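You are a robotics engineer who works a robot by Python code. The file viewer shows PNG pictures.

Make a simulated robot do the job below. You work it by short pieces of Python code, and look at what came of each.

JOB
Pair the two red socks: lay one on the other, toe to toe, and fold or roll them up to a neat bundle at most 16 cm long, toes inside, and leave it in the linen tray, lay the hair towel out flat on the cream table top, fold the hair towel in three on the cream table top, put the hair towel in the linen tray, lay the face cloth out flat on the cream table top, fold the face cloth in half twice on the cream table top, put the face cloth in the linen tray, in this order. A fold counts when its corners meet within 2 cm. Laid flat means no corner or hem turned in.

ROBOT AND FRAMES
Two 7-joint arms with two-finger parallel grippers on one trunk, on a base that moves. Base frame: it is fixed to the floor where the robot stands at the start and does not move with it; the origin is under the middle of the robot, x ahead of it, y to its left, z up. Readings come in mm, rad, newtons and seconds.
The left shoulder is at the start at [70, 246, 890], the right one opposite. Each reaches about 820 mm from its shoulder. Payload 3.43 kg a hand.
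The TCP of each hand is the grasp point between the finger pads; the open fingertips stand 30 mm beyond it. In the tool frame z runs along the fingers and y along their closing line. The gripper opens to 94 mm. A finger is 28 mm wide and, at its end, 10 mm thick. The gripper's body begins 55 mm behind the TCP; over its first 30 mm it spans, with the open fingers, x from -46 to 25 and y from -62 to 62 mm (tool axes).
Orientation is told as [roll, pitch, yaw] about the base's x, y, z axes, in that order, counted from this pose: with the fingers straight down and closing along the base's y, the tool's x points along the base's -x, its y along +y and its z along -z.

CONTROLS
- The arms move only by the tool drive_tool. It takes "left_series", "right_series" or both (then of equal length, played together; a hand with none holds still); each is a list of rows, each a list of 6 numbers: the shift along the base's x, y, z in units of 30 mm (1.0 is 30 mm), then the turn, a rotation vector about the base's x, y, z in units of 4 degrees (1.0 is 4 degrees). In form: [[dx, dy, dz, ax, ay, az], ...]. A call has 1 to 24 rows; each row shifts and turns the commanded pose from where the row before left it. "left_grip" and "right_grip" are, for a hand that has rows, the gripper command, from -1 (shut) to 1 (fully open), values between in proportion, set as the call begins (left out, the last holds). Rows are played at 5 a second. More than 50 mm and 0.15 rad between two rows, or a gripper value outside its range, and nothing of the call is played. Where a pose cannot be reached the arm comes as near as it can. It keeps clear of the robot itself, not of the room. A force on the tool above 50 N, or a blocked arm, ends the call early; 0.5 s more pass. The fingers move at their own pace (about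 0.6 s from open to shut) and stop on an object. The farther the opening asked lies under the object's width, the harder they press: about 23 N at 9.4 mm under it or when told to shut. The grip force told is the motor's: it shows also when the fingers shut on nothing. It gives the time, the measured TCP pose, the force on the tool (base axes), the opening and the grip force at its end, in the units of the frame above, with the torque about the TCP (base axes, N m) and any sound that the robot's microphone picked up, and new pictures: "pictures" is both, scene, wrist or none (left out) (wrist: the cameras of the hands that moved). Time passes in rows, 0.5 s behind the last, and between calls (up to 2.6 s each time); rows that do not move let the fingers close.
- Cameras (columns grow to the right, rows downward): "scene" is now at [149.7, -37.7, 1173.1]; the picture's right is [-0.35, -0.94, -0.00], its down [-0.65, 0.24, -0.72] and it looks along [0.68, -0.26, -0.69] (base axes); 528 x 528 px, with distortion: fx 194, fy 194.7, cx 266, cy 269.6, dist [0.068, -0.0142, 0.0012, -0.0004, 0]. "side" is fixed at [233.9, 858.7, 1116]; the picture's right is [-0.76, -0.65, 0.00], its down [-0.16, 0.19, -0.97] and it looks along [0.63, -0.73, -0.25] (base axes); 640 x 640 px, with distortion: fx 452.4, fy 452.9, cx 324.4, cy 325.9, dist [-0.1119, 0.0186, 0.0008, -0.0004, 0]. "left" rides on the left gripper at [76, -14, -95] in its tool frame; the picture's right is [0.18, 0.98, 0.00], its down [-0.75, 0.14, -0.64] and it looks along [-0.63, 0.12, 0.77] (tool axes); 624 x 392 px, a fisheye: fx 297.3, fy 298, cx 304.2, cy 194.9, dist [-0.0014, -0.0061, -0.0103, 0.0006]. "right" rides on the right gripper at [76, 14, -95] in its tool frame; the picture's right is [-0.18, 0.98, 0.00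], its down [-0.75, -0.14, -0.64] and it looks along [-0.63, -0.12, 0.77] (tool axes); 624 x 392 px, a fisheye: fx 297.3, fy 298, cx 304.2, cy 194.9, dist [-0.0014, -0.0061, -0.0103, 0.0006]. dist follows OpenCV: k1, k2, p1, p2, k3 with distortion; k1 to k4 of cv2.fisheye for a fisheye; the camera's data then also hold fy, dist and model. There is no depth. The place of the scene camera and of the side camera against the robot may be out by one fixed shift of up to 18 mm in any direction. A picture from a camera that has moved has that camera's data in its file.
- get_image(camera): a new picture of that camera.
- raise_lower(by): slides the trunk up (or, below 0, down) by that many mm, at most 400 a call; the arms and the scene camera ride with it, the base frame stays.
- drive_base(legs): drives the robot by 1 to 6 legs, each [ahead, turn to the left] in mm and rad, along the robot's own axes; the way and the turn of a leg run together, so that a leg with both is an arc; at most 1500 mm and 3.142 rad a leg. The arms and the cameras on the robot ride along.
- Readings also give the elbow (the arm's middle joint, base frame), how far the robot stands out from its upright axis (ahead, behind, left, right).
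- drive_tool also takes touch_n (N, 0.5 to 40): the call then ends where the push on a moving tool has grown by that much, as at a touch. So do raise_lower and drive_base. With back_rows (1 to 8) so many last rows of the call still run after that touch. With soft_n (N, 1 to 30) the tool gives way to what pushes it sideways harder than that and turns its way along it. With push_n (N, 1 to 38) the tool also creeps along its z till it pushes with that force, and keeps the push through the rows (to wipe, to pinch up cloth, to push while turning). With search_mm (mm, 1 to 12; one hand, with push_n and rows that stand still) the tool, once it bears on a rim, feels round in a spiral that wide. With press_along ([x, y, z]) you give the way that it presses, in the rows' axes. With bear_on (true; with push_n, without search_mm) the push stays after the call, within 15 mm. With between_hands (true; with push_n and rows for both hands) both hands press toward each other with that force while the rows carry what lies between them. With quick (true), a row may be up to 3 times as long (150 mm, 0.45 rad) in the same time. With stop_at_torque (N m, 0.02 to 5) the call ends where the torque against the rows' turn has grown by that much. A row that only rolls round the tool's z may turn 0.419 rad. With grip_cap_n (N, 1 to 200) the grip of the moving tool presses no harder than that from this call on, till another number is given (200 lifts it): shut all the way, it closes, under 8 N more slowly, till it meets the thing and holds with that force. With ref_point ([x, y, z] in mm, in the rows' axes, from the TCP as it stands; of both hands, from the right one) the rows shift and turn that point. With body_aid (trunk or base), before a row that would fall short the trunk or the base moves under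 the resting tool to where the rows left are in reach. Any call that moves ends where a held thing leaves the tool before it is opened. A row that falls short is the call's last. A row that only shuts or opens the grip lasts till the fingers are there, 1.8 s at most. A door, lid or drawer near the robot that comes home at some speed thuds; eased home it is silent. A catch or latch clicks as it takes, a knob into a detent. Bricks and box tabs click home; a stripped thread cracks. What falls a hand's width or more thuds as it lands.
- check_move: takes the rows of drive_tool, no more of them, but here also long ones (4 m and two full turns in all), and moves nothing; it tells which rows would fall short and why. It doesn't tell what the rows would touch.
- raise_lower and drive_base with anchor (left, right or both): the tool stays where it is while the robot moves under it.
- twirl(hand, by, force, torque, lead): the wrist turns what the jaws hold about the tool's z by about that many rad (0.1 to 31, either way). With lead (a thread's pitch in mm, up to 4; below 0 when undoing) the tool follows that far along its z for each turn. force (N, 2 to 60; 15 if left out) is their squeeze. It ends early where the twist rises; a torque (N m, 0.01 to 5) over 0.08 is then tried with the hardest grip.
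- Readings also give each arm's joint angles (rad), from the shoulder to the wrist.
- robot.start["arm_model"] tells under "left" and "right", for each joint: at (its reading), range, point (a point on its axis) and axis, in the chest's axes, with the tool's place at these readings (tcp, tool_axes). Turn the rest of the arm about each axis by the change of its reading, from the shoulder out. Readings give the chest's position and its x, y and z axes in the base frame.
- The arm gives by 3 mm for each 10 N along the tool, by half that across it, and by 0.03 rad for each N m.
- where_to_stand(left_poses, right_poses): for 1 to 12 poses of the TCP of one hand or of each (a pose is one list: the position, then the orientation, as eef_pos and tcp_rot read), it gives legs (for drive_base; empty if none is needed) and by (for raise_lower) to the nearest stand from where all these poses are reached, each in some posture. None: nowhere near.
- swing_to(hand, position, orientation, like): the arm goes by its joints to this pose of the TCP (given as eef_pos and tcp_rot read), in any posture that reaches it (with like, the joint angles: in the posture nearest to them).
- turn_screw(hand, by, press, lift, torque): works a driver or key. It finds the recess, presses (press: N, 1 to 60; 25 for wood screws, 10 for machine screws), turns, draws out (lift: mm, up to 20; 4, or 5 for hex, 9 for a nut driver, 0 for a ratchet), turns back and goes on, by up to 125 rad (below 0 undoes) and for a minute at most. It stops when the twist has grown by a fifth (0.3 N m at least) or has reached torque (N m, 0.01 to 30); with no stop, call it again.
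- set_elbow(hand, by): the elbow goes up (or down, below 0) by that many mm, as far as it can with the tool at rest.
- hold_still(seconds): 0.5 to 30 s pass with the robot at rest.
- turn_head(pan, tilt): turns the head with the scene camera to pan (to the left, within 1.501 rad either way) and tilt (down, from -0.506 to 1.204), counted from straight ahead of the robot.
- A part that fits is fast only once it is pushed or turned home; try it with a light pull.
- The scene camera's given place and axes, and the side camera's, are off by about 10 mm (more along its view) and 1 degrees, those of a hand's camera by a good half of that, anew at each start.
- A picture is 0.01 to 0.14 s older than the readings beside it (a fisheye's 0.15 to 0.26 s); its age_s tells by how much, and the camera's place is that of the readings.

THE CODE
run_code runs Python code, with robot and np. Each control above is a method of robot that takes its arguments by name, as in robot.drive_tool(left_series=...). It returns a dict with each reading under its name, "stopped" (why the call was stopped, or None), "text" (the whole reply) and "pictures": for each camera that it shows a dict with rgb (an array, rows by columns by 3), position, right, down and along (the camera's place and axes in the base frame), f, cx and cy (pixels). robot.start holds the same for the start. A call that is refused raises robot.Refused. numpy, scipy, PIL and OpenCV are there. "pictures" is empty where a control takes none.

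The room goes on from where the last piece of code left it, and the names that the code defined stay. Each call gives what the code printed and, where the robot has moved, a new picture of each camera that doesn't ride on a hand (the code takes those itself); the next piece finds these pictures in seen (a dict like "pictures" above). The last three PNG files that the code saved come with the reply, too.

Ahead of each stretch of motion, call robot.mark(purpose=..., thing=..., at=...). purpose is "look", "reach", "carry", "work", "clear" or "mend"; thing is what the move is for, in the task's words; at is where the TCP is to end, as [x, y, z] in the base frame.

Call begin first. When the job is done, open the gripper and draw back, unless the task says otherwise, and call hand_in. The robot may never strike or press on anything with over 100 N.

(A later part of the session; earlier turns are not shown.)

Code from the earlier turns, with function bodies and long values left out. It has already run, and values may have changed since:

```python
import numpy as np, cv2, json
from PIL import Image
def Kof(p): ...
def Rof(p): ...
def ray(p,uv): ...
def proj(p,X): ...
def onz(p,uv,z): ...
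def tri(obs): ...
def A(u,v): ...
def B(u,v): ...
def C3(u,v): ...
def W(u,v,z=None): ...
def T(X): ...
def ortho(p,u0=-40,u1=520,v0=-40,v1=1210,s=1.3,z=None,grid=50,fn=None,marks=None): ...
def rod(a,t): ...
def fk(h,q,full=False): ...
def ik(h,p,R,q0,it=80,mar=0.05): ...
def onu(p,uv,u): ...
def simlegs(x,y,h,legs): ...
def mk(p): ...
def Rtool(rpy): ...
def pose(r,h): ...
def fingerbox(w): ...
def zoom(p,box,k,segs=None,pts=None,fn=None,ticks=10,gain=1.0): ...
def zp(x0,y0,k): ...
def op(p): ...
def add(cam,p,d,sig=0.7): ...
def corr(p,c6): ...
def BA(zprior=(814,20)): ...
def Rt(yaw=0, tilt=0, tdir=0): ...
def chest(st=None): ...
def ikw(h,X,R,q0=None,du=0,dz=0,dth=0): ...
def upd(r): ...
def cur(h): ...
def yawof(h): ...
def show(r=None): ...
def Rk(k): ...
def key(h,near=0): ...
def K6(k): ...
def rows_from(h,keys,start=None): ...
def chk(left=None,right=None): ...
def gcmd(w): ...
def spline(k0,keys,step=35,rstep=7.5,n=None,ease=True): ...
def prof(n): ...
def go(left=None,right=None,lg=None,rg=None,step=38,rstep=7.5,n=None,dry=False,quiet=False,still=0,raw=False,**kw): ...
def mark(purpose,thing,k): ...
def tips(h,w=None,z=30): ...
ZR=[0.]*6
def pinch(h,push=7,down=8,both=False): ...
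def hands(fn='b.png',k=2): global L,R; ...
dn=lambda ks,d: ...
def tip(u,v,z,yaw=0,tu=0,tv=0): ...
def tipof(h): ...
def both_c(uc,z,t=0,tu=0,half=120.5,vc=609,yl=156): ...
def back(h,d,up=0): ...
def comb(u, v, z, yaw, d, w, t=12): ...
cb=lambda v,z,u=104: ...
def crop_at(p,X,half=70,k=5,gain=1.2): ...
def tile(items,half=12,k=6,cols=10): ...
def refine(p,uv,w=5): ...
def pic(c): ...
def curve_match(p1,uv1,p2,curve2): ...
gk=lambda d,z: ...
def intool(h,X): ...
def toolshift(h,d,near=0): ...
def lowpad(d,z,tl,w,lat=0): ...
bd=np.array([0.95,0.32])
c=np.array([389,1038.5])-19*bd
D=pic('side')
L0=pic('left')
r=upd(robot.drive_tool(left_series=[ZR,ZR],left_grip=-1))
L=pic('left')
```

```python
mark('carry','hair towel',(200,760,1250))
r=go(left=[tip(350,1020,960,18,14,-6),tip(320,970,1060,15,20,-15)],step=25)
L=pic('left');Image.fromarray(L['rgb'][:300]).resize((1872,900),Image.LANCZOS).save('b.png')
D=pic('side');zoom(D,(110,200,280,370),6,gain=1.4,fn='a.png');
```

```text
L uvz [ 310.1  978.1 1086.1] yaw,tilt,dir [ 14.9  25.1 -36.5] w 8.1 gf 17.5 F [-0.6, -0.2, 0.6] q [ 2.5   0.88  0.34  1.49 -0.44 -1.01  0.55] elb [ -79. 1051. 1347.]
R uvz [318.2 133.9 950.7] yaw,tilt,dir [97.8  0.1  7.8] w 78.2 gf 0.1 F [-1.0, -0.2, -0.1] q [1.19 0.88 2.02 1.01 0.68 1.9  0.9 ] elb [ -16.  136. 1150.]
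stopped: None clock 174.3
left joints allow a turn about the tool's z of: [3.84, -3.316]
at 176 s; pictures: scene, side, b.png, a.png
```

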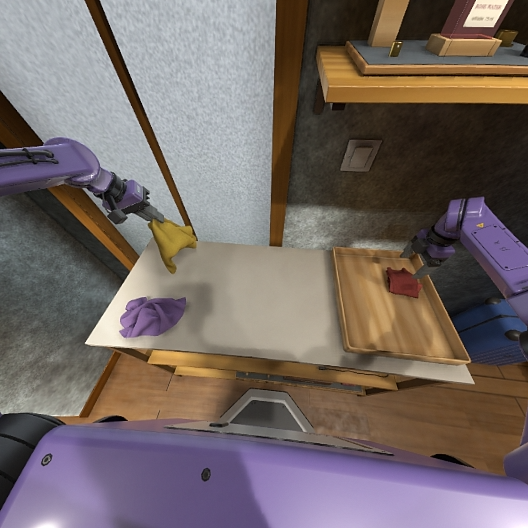

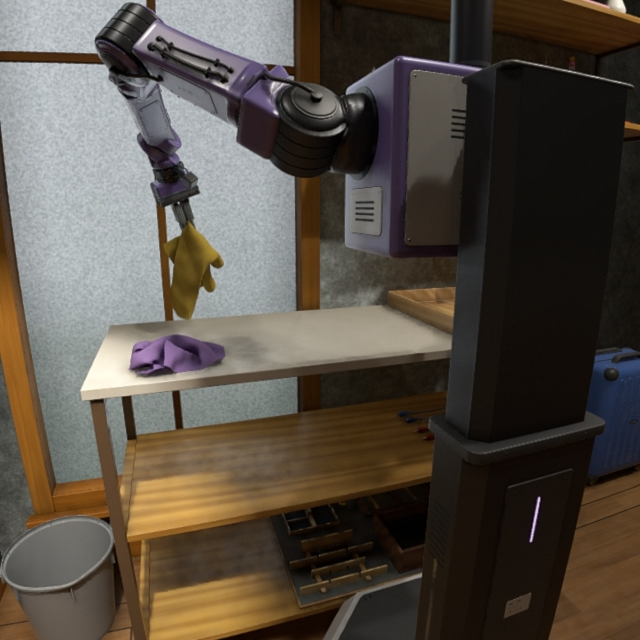

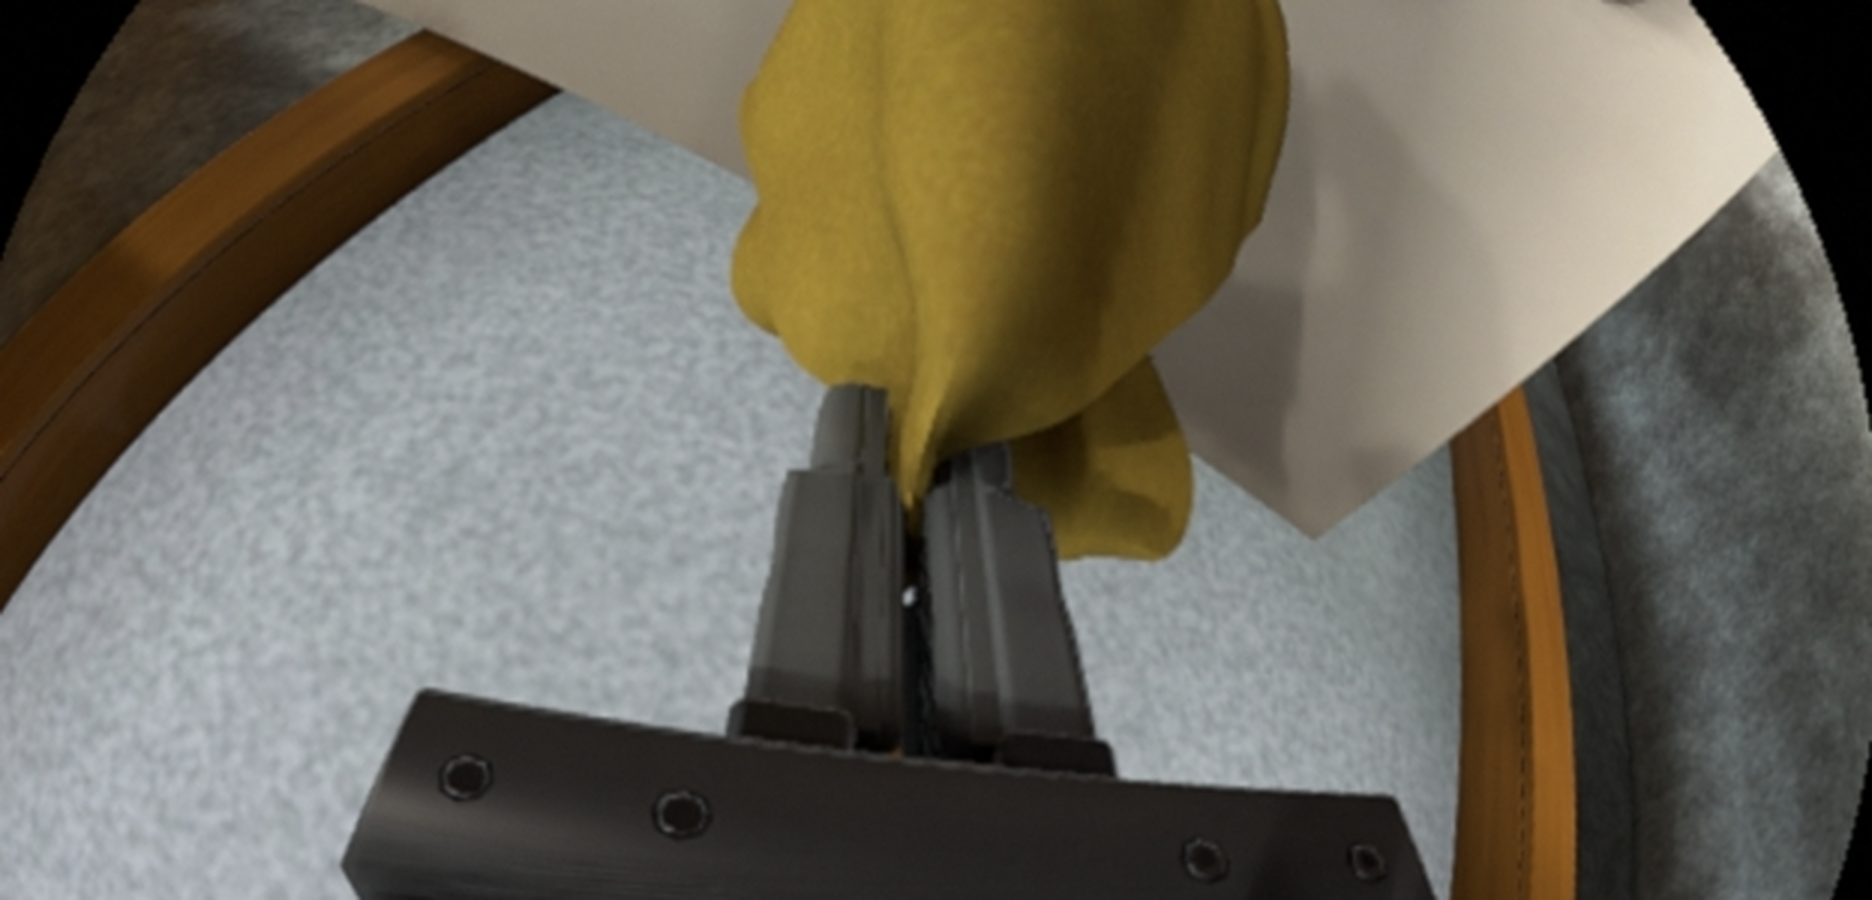

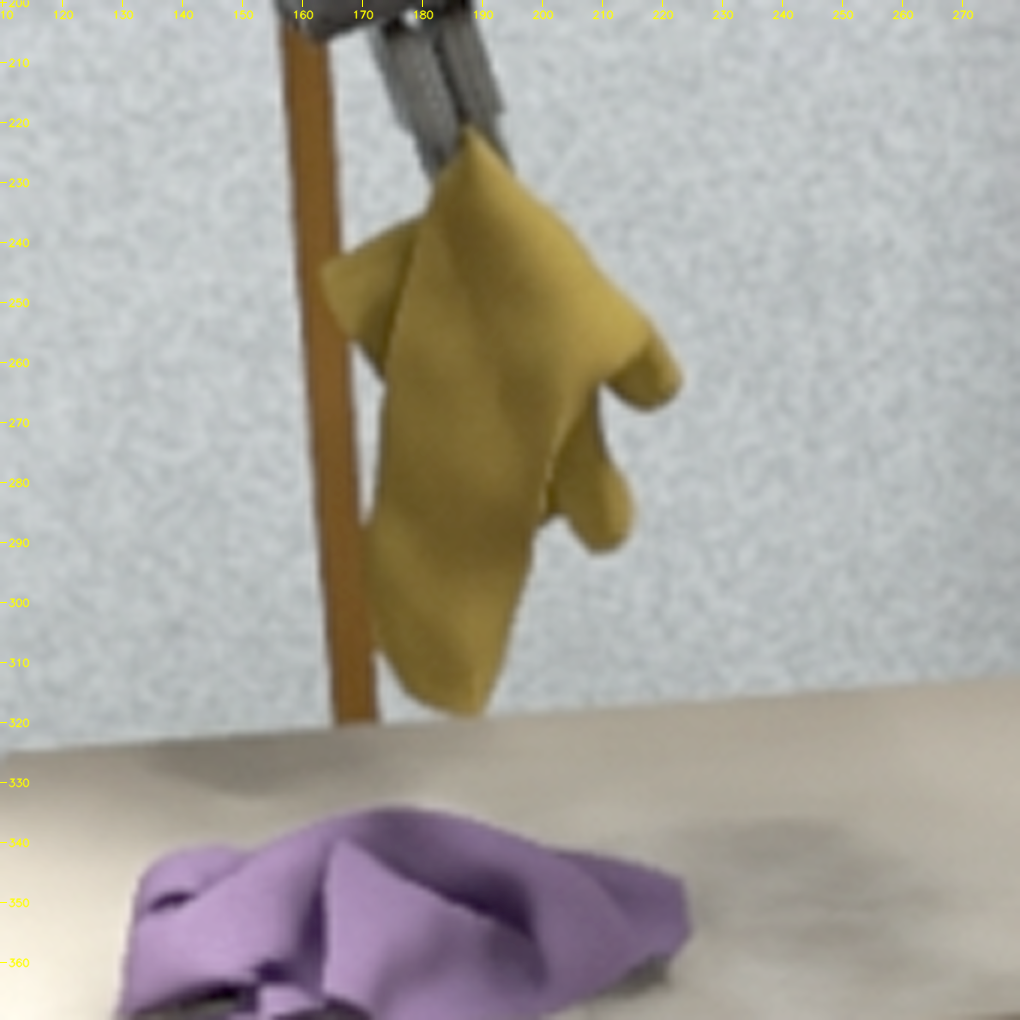

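```python
la=[tip(270,880,1110,10,15,-20),tip(220,760,1130,0,10,-25)]
ra=[(290,200,1000,110,0,10),tip(215,520,1000,180,10,60)]
r=go(left=la,right=ra,dry=True)
if 'every row' in r['text']:
    mark('reach','hair towel',ra[-1])
    r=go(left=la,right=ra,rg=60,step=25)
    S=pic('scene');D=pic('side');R=pic('right');L=pic('left')
    Image.fromarray(R['rgb']).resize((1560,980),Image.LANCZOS).save('b.png')
    X=cur('left')[0]-[0,0,140]
    Image.fromarray(np.hstack([crop_at(S,X,60,7,1.4),crop_at(D,X,84,5,1.4)])).save('a.png')
```

```text
16 rows: every row is in reach
L uvz [ 213.7  771.5 1157.9] yaw,tilt,dir [  0.2  27.3 -68.6] w 8.1 gf 17.7 F [0.5, 0.8, -0.3] q [ 2.71  0.74  0.49  1.9  -0.26 -1.05  0.73] elb [-100. 1019. 1405.]
R uvz [ 210.8  493.7 1014.2] yaw,tilt,dir [-180.    60.8   80.6] w 59.9 gf 0.0 F [-0.1, 0.2, 0.2] q [0.8  0.99 2.17 1.91 1.69 0.95 0.23] elb [ -76.  113. 1101.]
stopped: None clock 180.3
left joints allow a turn about the tool's z of: [4.189, -3.142]
right joints allow a turn about the tool's z of: [2.793, -3.142]
at 181 s; pictures: scene, side, b.png, a.png
```

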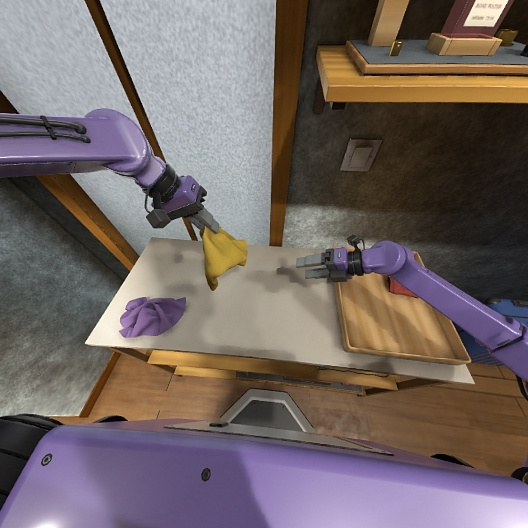

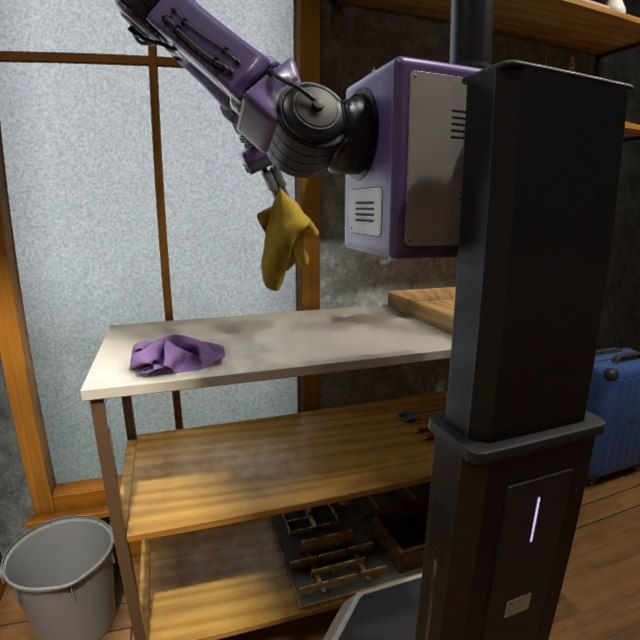

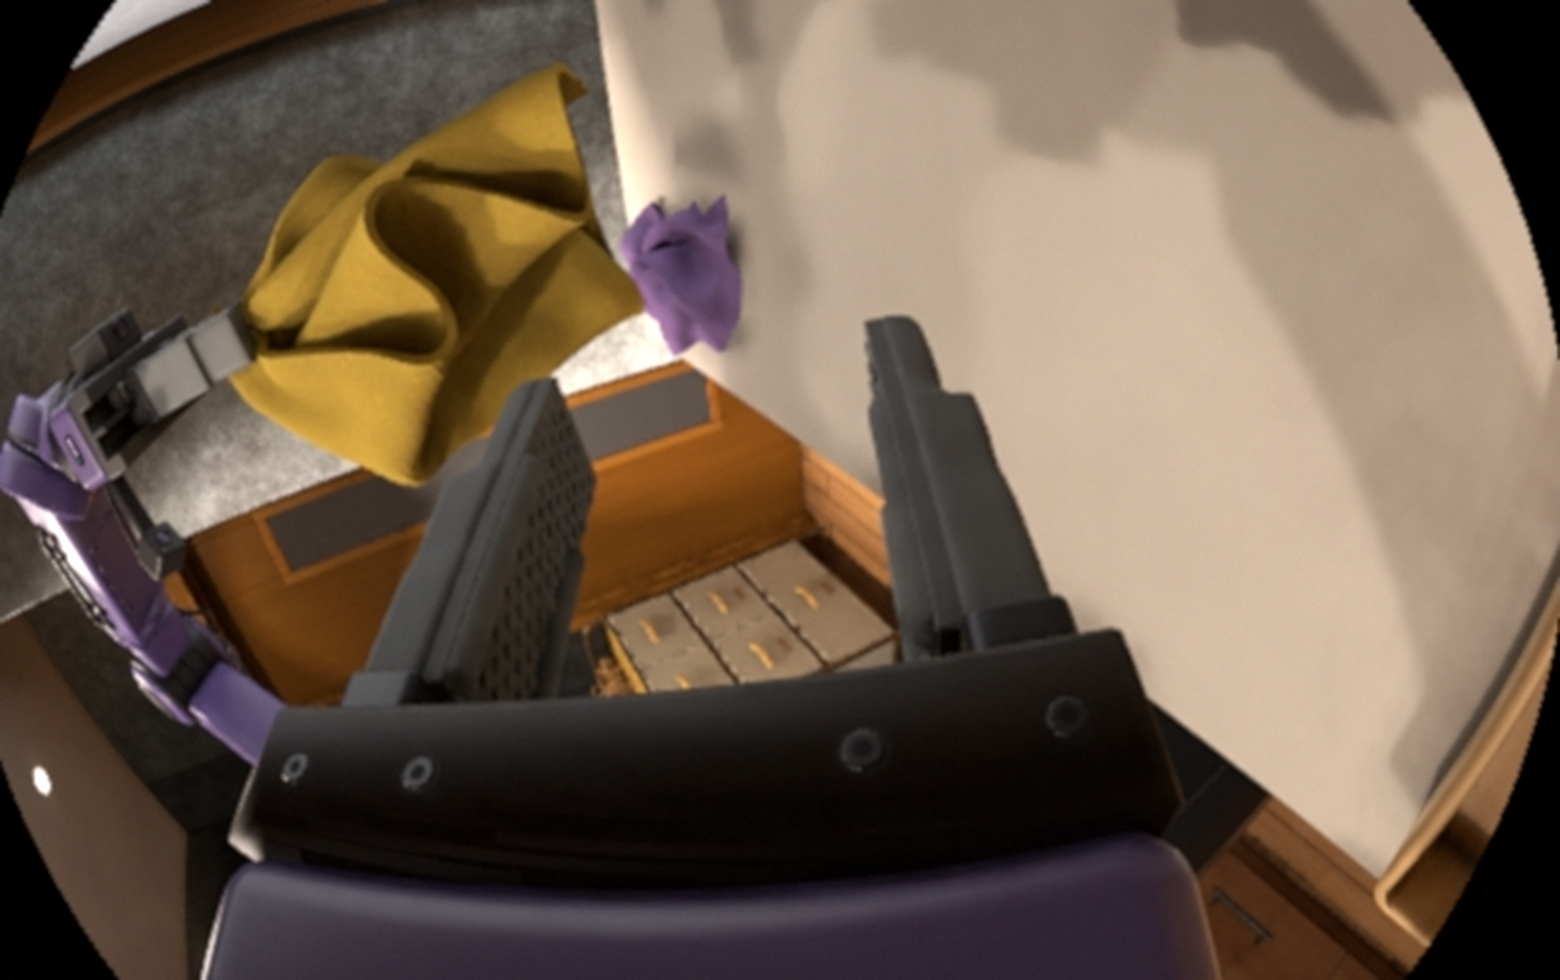

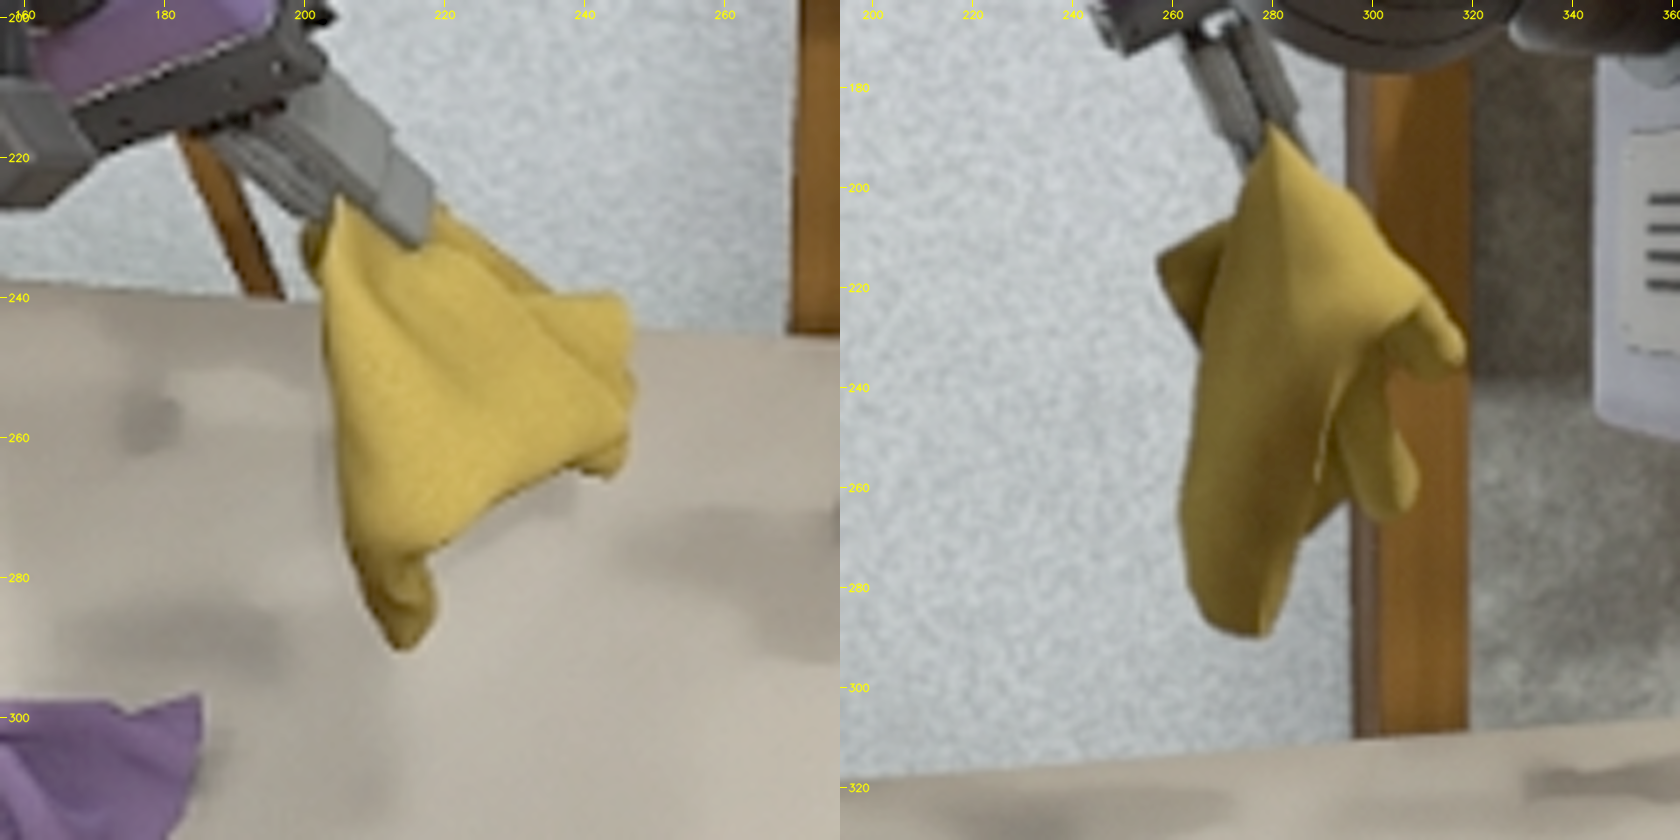

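```python
Rh1=R
im=zoom(R,(80,10,280,210),7,gain=1.5);Image.fromarray(im).save('b.png')
for n,o in {'bottom':[(R,(257,121)),(D,(277,289.5)),(S,(214,290))],'Q':[(R,(168,193)),(D,(309.5,221)),(S,(246,257))],'Ecurl':[(R,(224,26)),(S,(244,265.5)),(D,(307,265))],}.items():
    X,e=tri(o);print(n,T(X).round(),np.round(e,1))
```

```text
bottom [158. 788. 927.] [0.8 0.9 0.5]
Q [ 163.  687. 1077.] [20.   9.4  7. ]
Ecurl [268. 695. 963.] [25.6  8.3  4.2]
at 181 s; pictures: b.png
```

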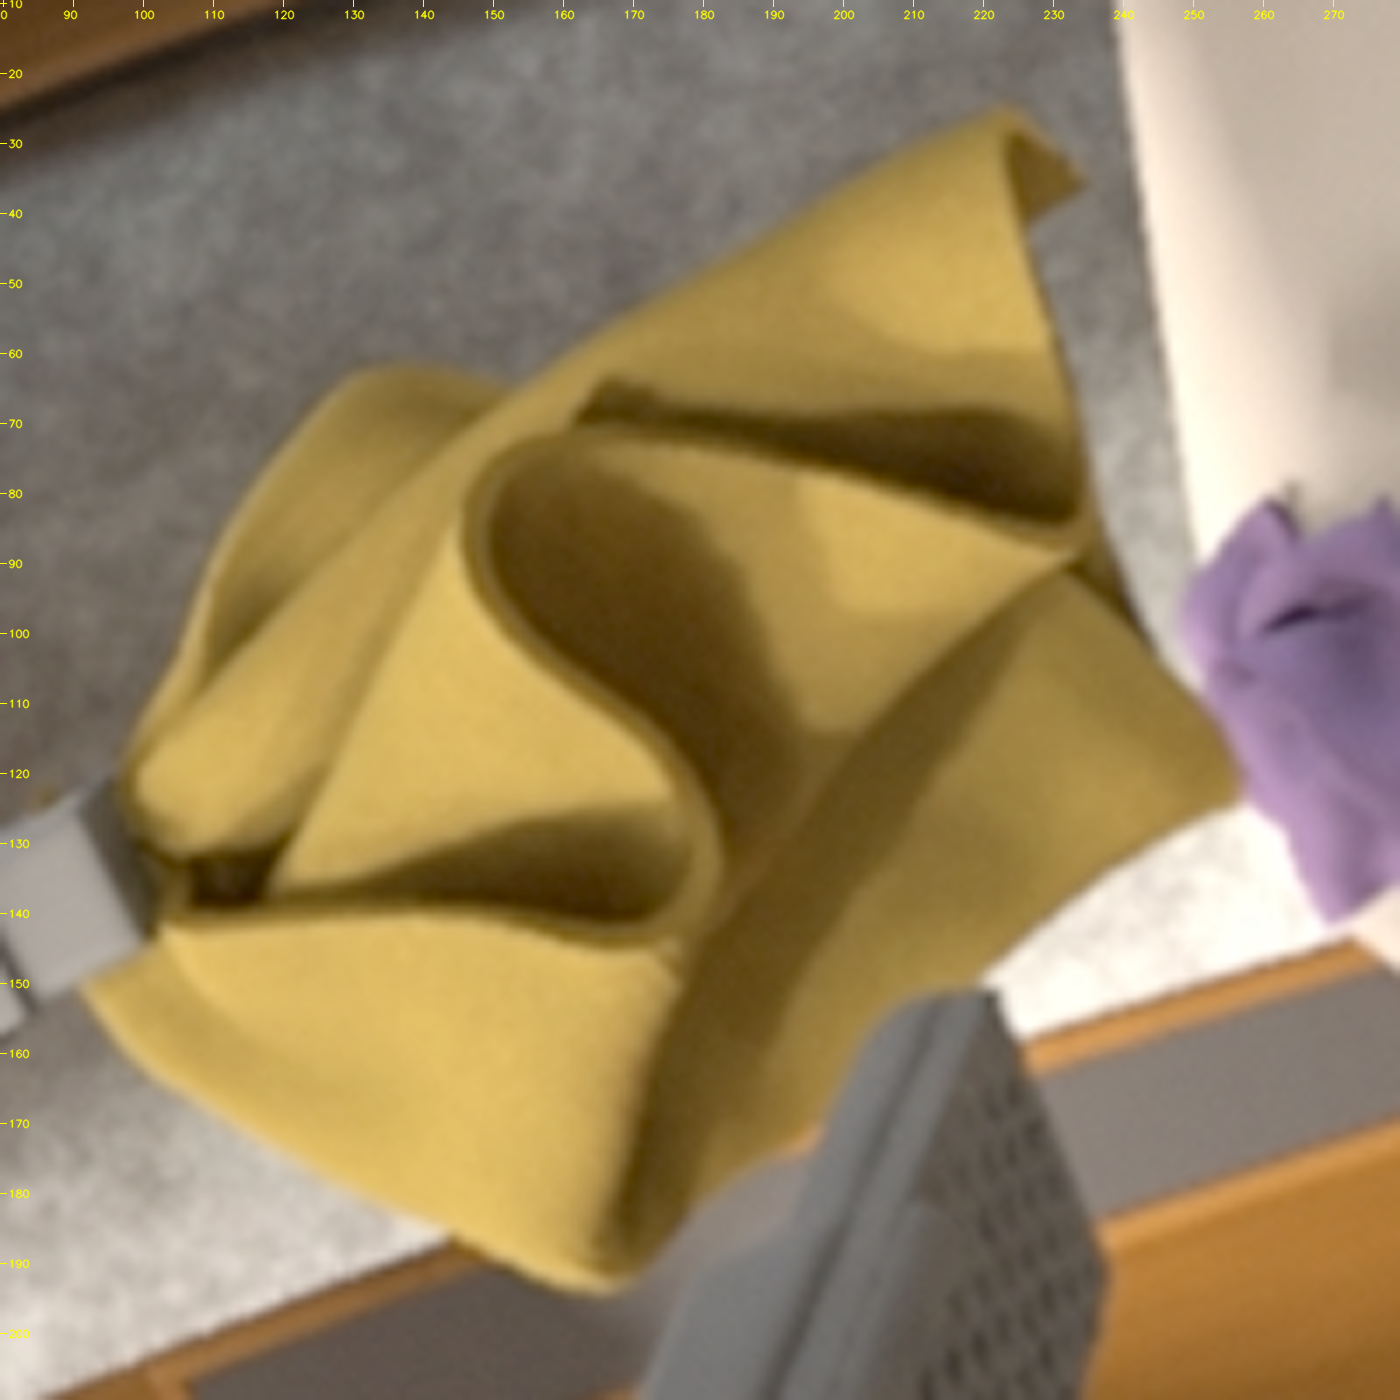

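```python
def rayview(p,uv,others,rng,X0,halfs=(60,84),ks=(7,5),fn='a.png'):
    d=ray(p,[uv])[0];P=np.array([p['position']+d*t for t in rng]);ims=[]
    for o,hf,k in zip(others,halfs,ks):
        c=proj(o,X0)[0];x0=int(np.clip(c[0]-hf,0,o['rgb'].shape[1]-2*hf));y0=int(np.clip(c[1]-hf,0,o['rgb'].shape[0]-2*hf))
        ims.append(zoom(o,(x0,y0,x0+2*hf,y0+2*hf),k,pts=P,gain=1.4,ticks=20))
    for t,x in zip(rng,P): print(t,T(x).round(),end='; ')
    Image.fromarray(np.hstack(ims)).save(fn)
rayview(R,(234,35),[S,D],range(260,421,20),cur('left')[0]-[0,0,140])
```

```text
260 [281. 647. 979.]; 280 [281. 666. 974.]; 300 [282. 685. 968.]; 320 [282. 704. 963.]; 340 [283. 724. 957.]; 360 [283. 743. 952.]; 380 [283. 762. 946.]; 400 [284. 781. 941.]; 420 [284. 801. 935.];
at 181 s; pictures: a.png
```

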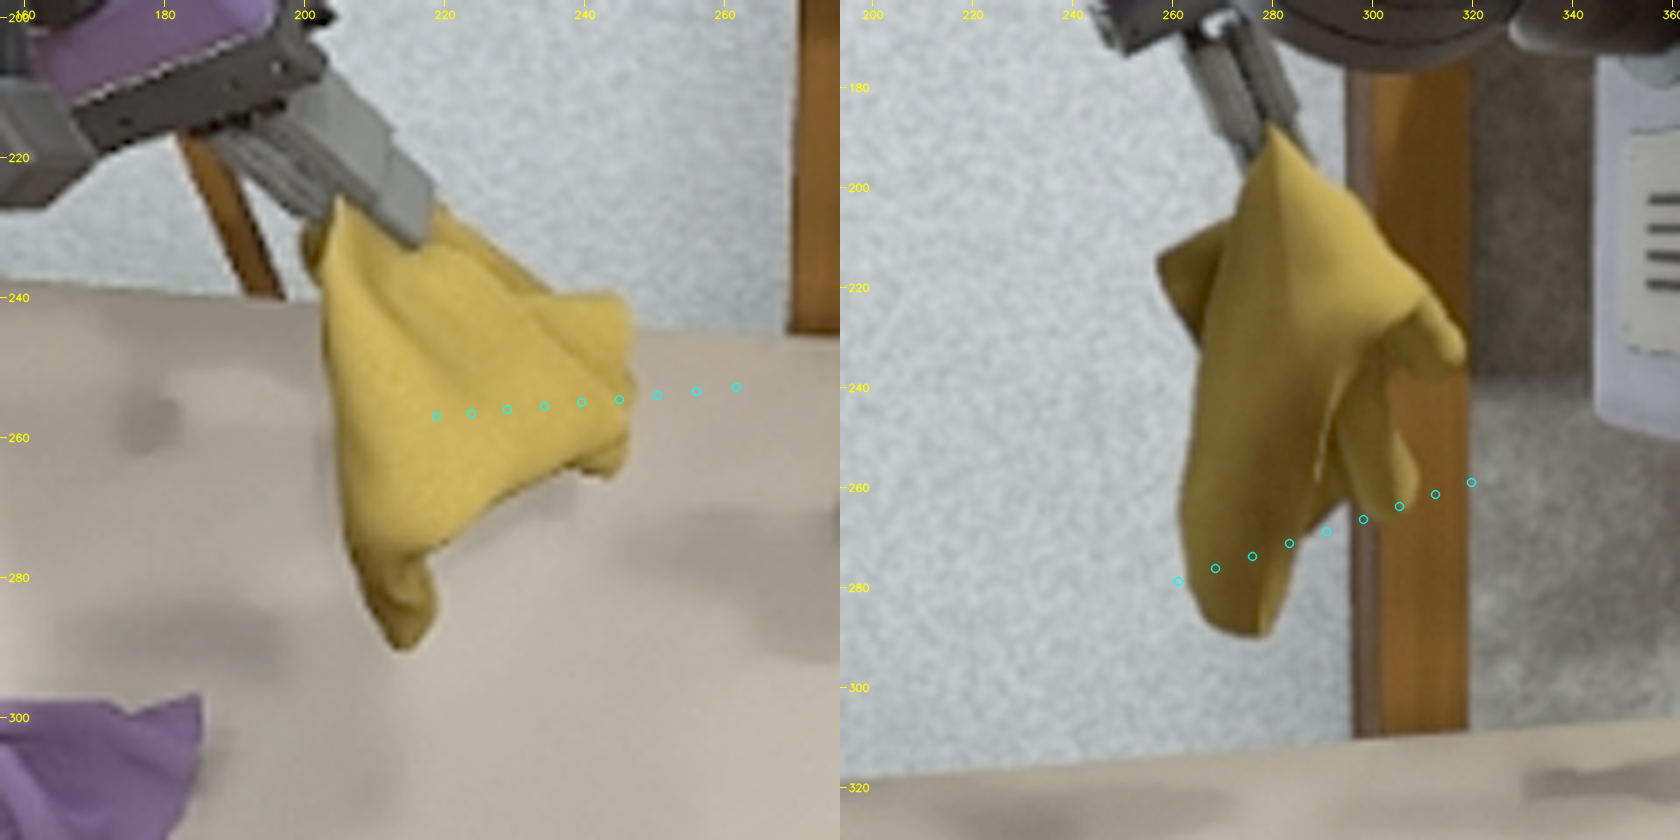

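```python
la=[tip(225,755,1135,-80,5,-12),tip(235,750,1140,-170,0,0)]
ra=[tip(190,560,975,225,5,72),tip(170,610,960,270,0,82)]
r=go(left=la,right=ra,dry=True)
def views(X=None,hand='right',fn='a.png'):
    global S,D,R,L
    S=pic('scene');D=pic('side');R=pic('right');L=pic('left')
    Image.fromarray((R if hand=='right' else L)['rgb'][:330]).resize((1560,825),Image.LANCZOS).save('b.png')
    X=cur('left')[0]-[0,0,140] if X is None else X
    Image.fromarray(np.hstack([crop_at(S,X,60,7,1.4),crop_at(D,X,84,5,1.4)])).save(fn)
if 'every row' in r['text']:
    r=go(left=la,right=ra,rg=50,step=25)
    views()
```

```text
25 rows: every row is in reach
L uvz [ 234.6  750.6 1168.5] yaw,tilt,dir [-170.1    0.4  -35.1] w 8.1 gf 17.0 F [0.4, 0.9, -0.8] q [ 2.2   0.64  1.16  1.6  -0.48 -1.88 -1.52] elb [  -8.  985. 1350.]
R uvz [170.8 581.  962.4] yaw,tilt,dir [-89.8  82.4  90.3] w 50.4 gf 0.0 F [-0.2, 0.1, -0.3] q [ 0.52  0.7   2.23  1.74  1.99  0.92 -1.72] elb [ -79.  168. 1019.]
stopped: None clock 190.5
left joints allow a turn about the tool's z of: [2.269, -5.585]
right joints allow a turn about the tool's z of: [5.061, -1.222]
at 191 s; pictures: scene, side, b.png, a.png
```

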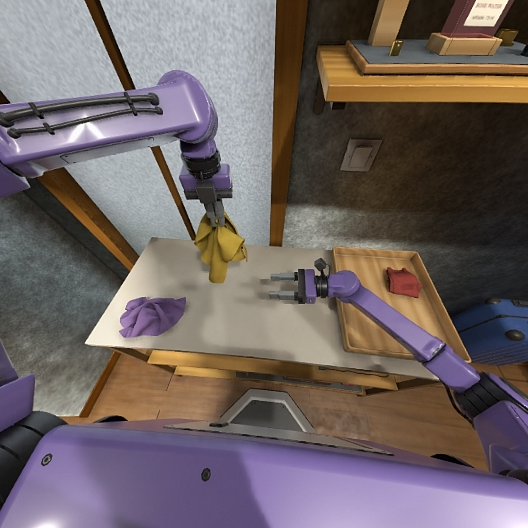

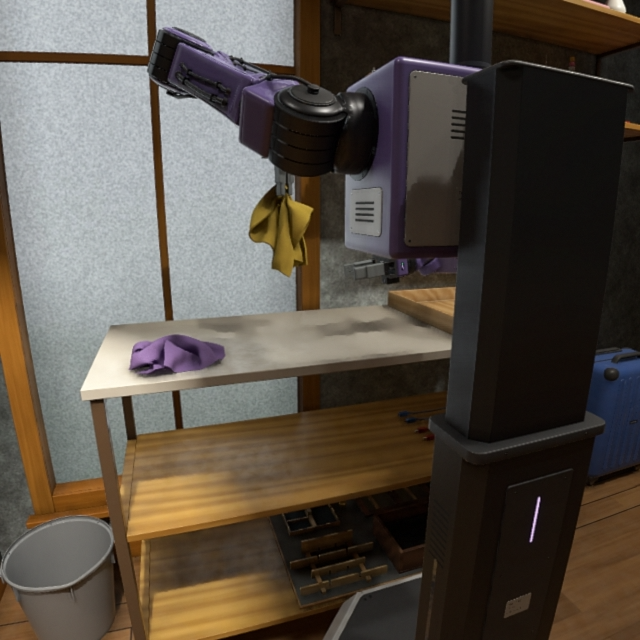

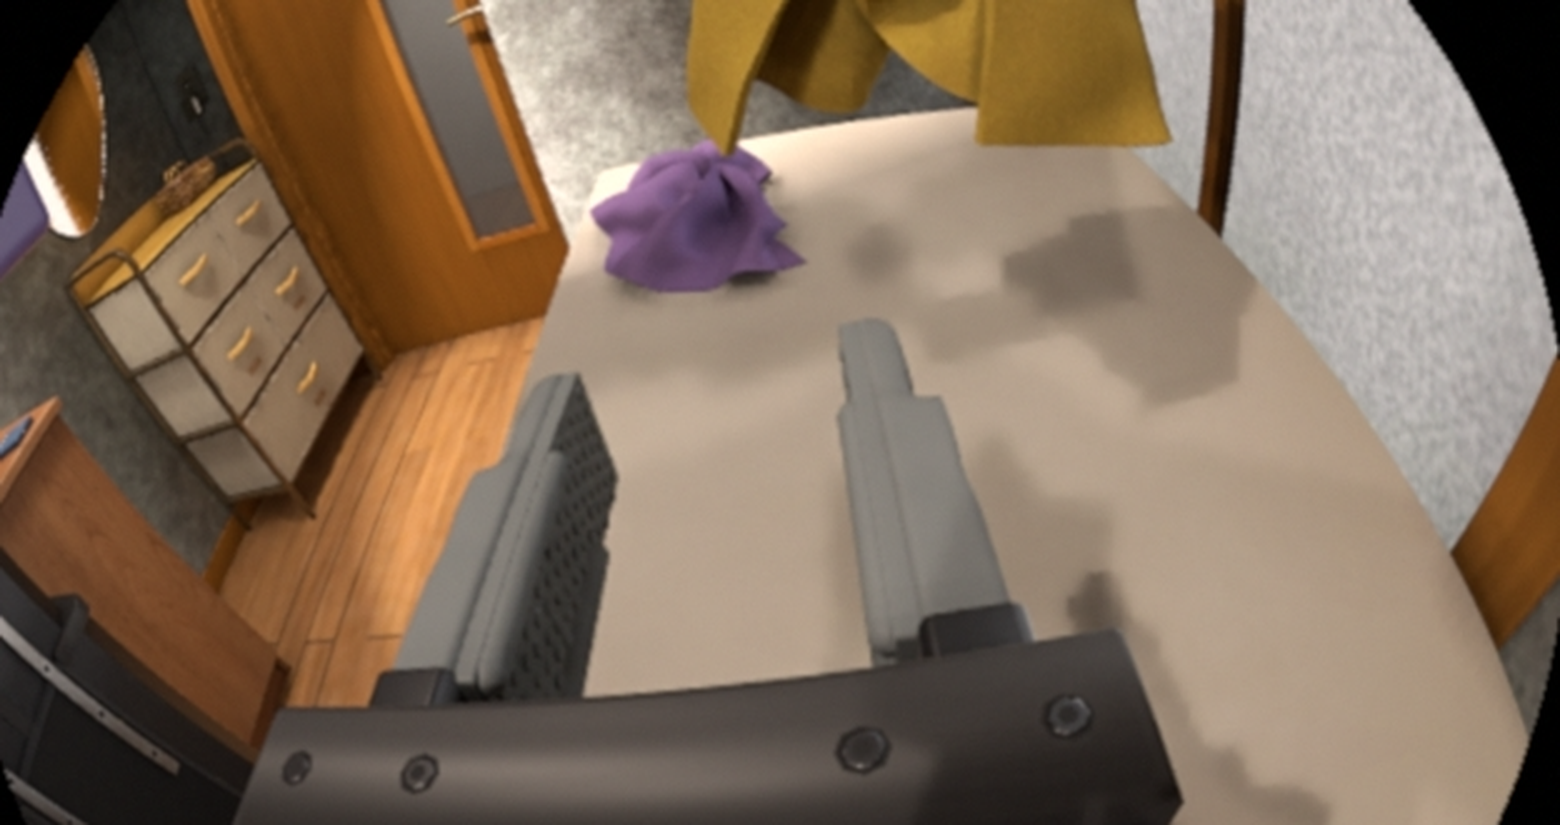

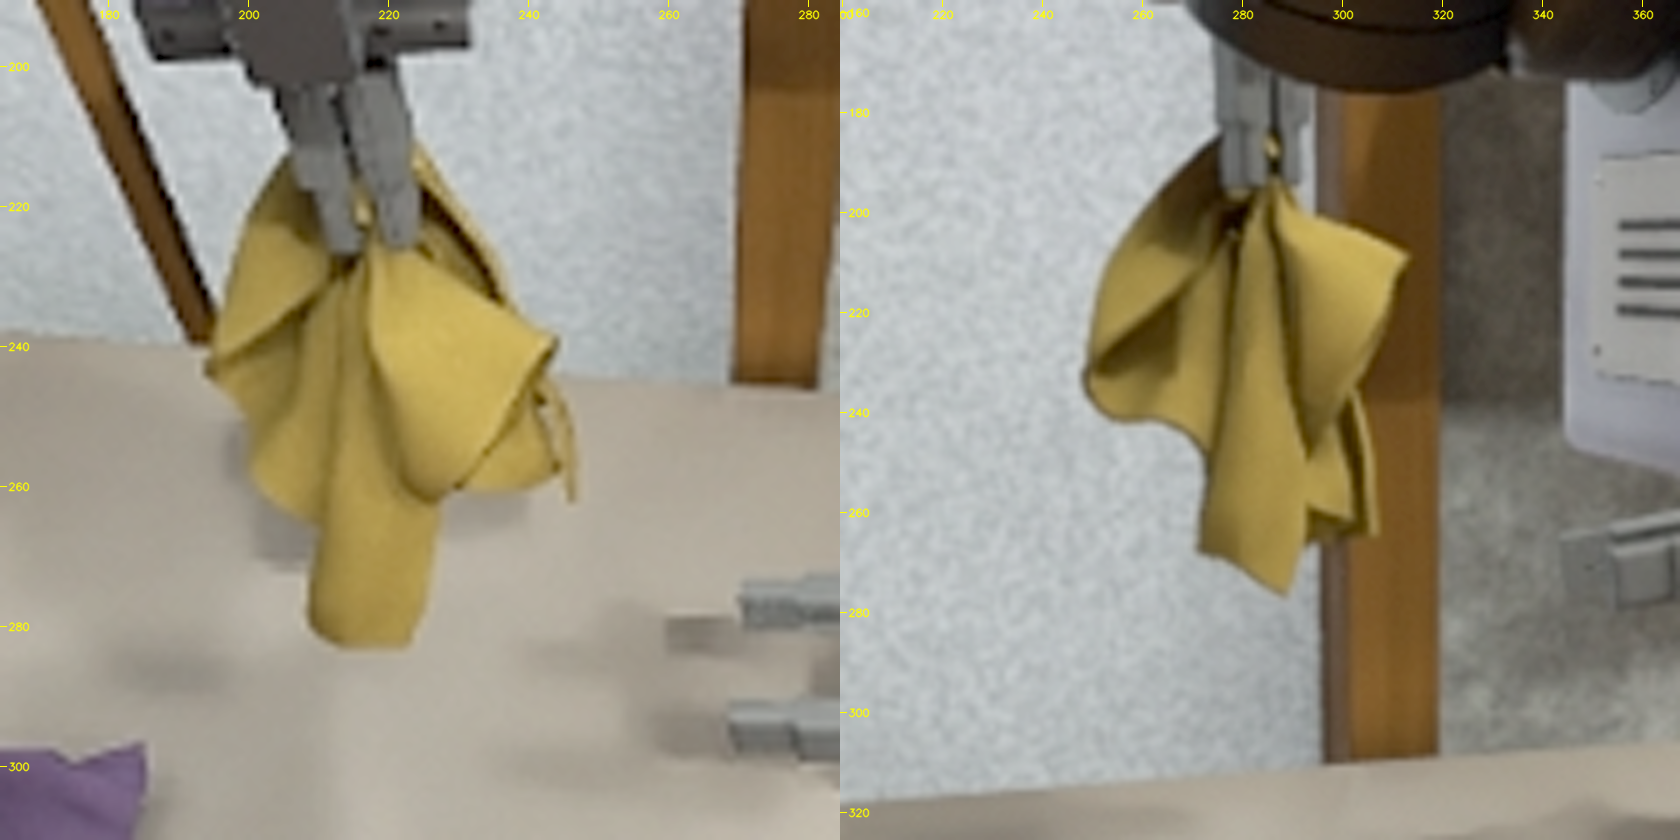

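```python
for n,o in {'B':[(R,(290.5,61)),(D,(288.7,276.8)),(S,(223,283))],'E':[(R,(276,42)),(D,(271.5,267.5)),(S,(208.5,279))],'C':[(R,(391,57.5)),(D,(306.7,264)),(S,(246.5,262))]}.items():
    X,e=tri(o);print(n,T(X).round(),np.round(e,1))
X,e=curve_match(R,(301,28),D,[(288.7,276.8),(291,268),(292.5,258),(293,248)]);print(T(X).round(),e)
X,e=curve_match(R,(312,3),D,[(288.7,276.8),(291,268),(292.5,258),(293,248),(292,238)]);print(T(X).round(),e)
```

```text
B [168. 757. 955.] [1.2 0.5 0.5]
E [161. 796. 974.] [9.4 2.8 1.6]
C [243. 693. 973.] [0.2 0.1 0.1]
[184. 746. 989.] [0.07739309504427896, 0.043606817964835606]
[ 197.  740. 1010.] [0.11506651364748507, 0.02528188115720255]
at 191 s; pictures: none, as the robot has not moved
```

```python
hd=np.array([-0.41,0.91]);g=np.array([166,774.])
gk=lambda d,z=970:tip(*(g+hd*d),z,294,*(90*hd))
pa=[gk(-70,968),gk(0)]
r=go(right=pa,dry=True)
if 'every row' in r['text']:
    mark('reach','hair towel',pa[-1])
    r=go(right=pa,rg=36,step=18,rstep=6)
    views(W(170,760,1000))
```

```text
10 rows: every row is in reach
L uvz [ 235.4  750.5 1169.8] yaw,tilt,dir [-170.1    0.4  -35.1] w 8.1 gf 17.2 F [-0.5, 0.2, -0.5] q [ 2.2   0.64  1.16  1.6  -0.48 -1.88 -1.52] elb [  -7.  985. 1350.]
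R uvz [178.4 745.9 971.1] yaw,tilt,dir [-66.1  89.6 113.9] w 36.6 gf 0.1 F [0.5, 0.4, -0.7] q [ 0.84  0.07  2.04  1.01  1.96  1.4  -2.08] elb [  17.  349. 1029.]
stopped: None clock 194.9
right joints allow a turn about the tool's z of: [5.236, -0.873]
at 196 s; pictures: scene, side, b.png, a.png
```

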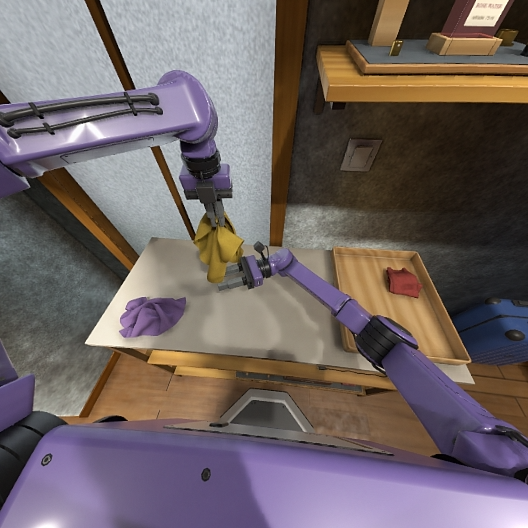

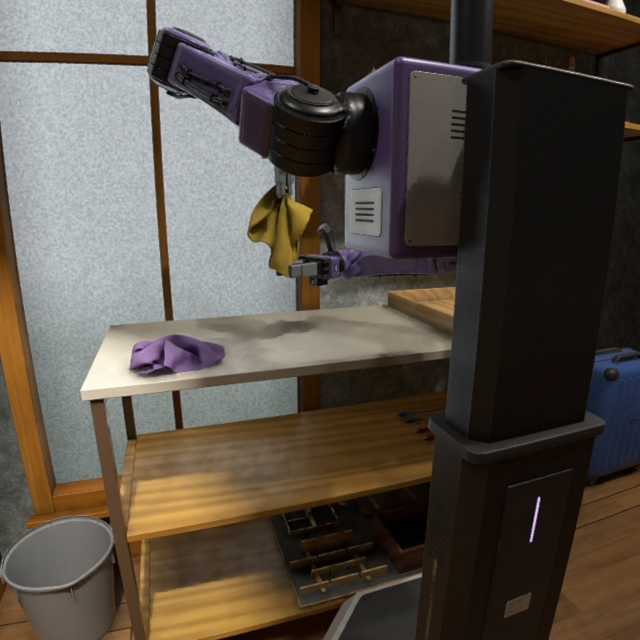

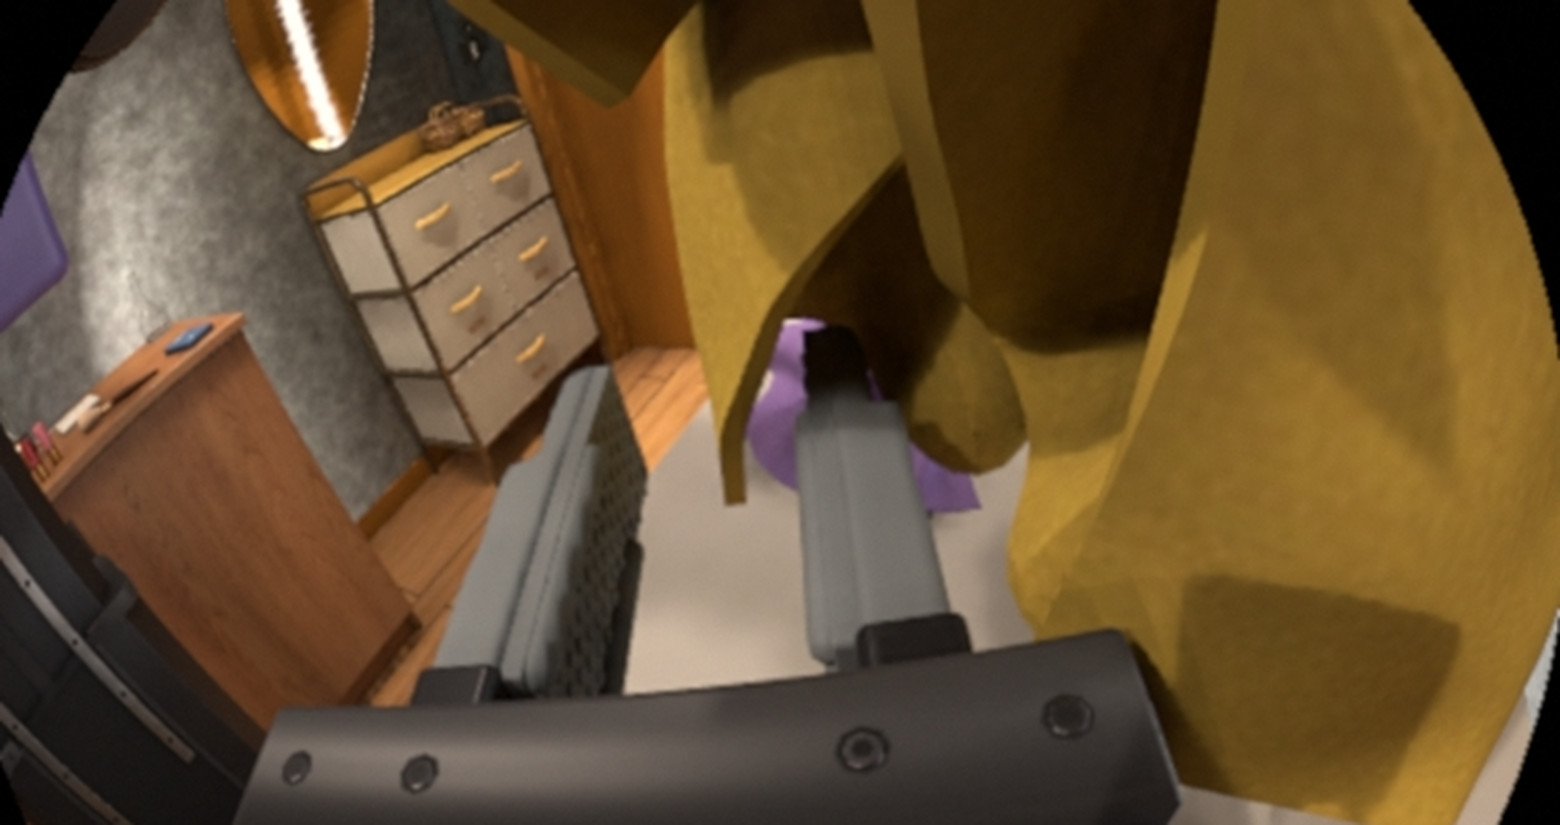

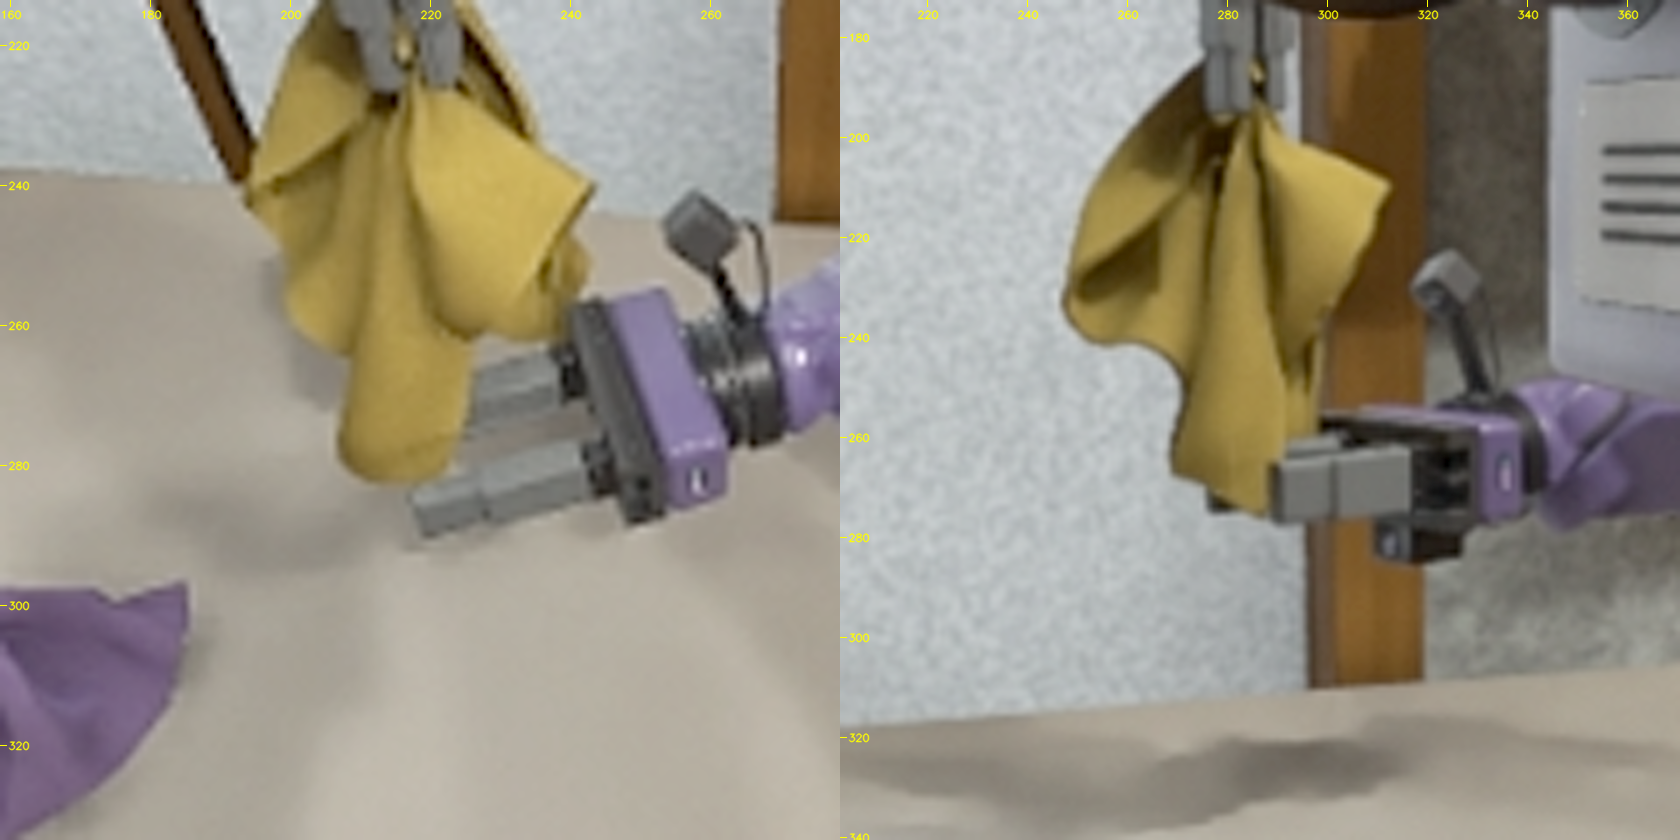

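```python
X,e=tri([(R,(294,201)),(S,(221.5,281.5))]);print(intool('right',X).round(1),e)
X2,e=tri([(R,(294,201)),(D,(286.5,275.7))]);print(intool('right',X2).round(1),e)
dz=float(np.clip(intool('right',X)[2]-2,0,12));print(dz)
r=go(right=[toolshift('right',(2,0,dz),294)],n=2,quiet=True)
r=upd(robot.drive_tool(right_series=[ZR,ZR],right_grip=-1));show(r)
views(W(170,760,1000))
```

```text
[-12.9  -0.2  17.2] [1.1770849798593257, 0.1801342330590543]
[-13.7  -0.1  18.9] [0.23736791779784394, 0.05241921611152686]
12.0
L uvz [ 235.3  750.6 1169.8] yaw,tilt,dir [-170.1    0.4  -35.1] w 8.1 gf 17.3 F [0.1, -0.8, -0.1] q [ 2.2   0.64  1.16  1.6  -0.48 -1.88 -1.52] elb [  -7.  985. 1350.]
R uvz [173.3 758.4 973.3] yaw,tilt,dir [-66.1  89.4 113.9] w 6.9 gf 22.8 F [-0.6, 0.7, -0.2] q [ 0.84  0.05  2.04  1.01  1.96  1.38 -2.06] elb [  13.  351. 1030.]
stopped: None clock 197.7
right joints allow a turn about the tool's z of: [5.236, -0.873]
at 199 s; pictures: scene, side, b.png, a.png
```

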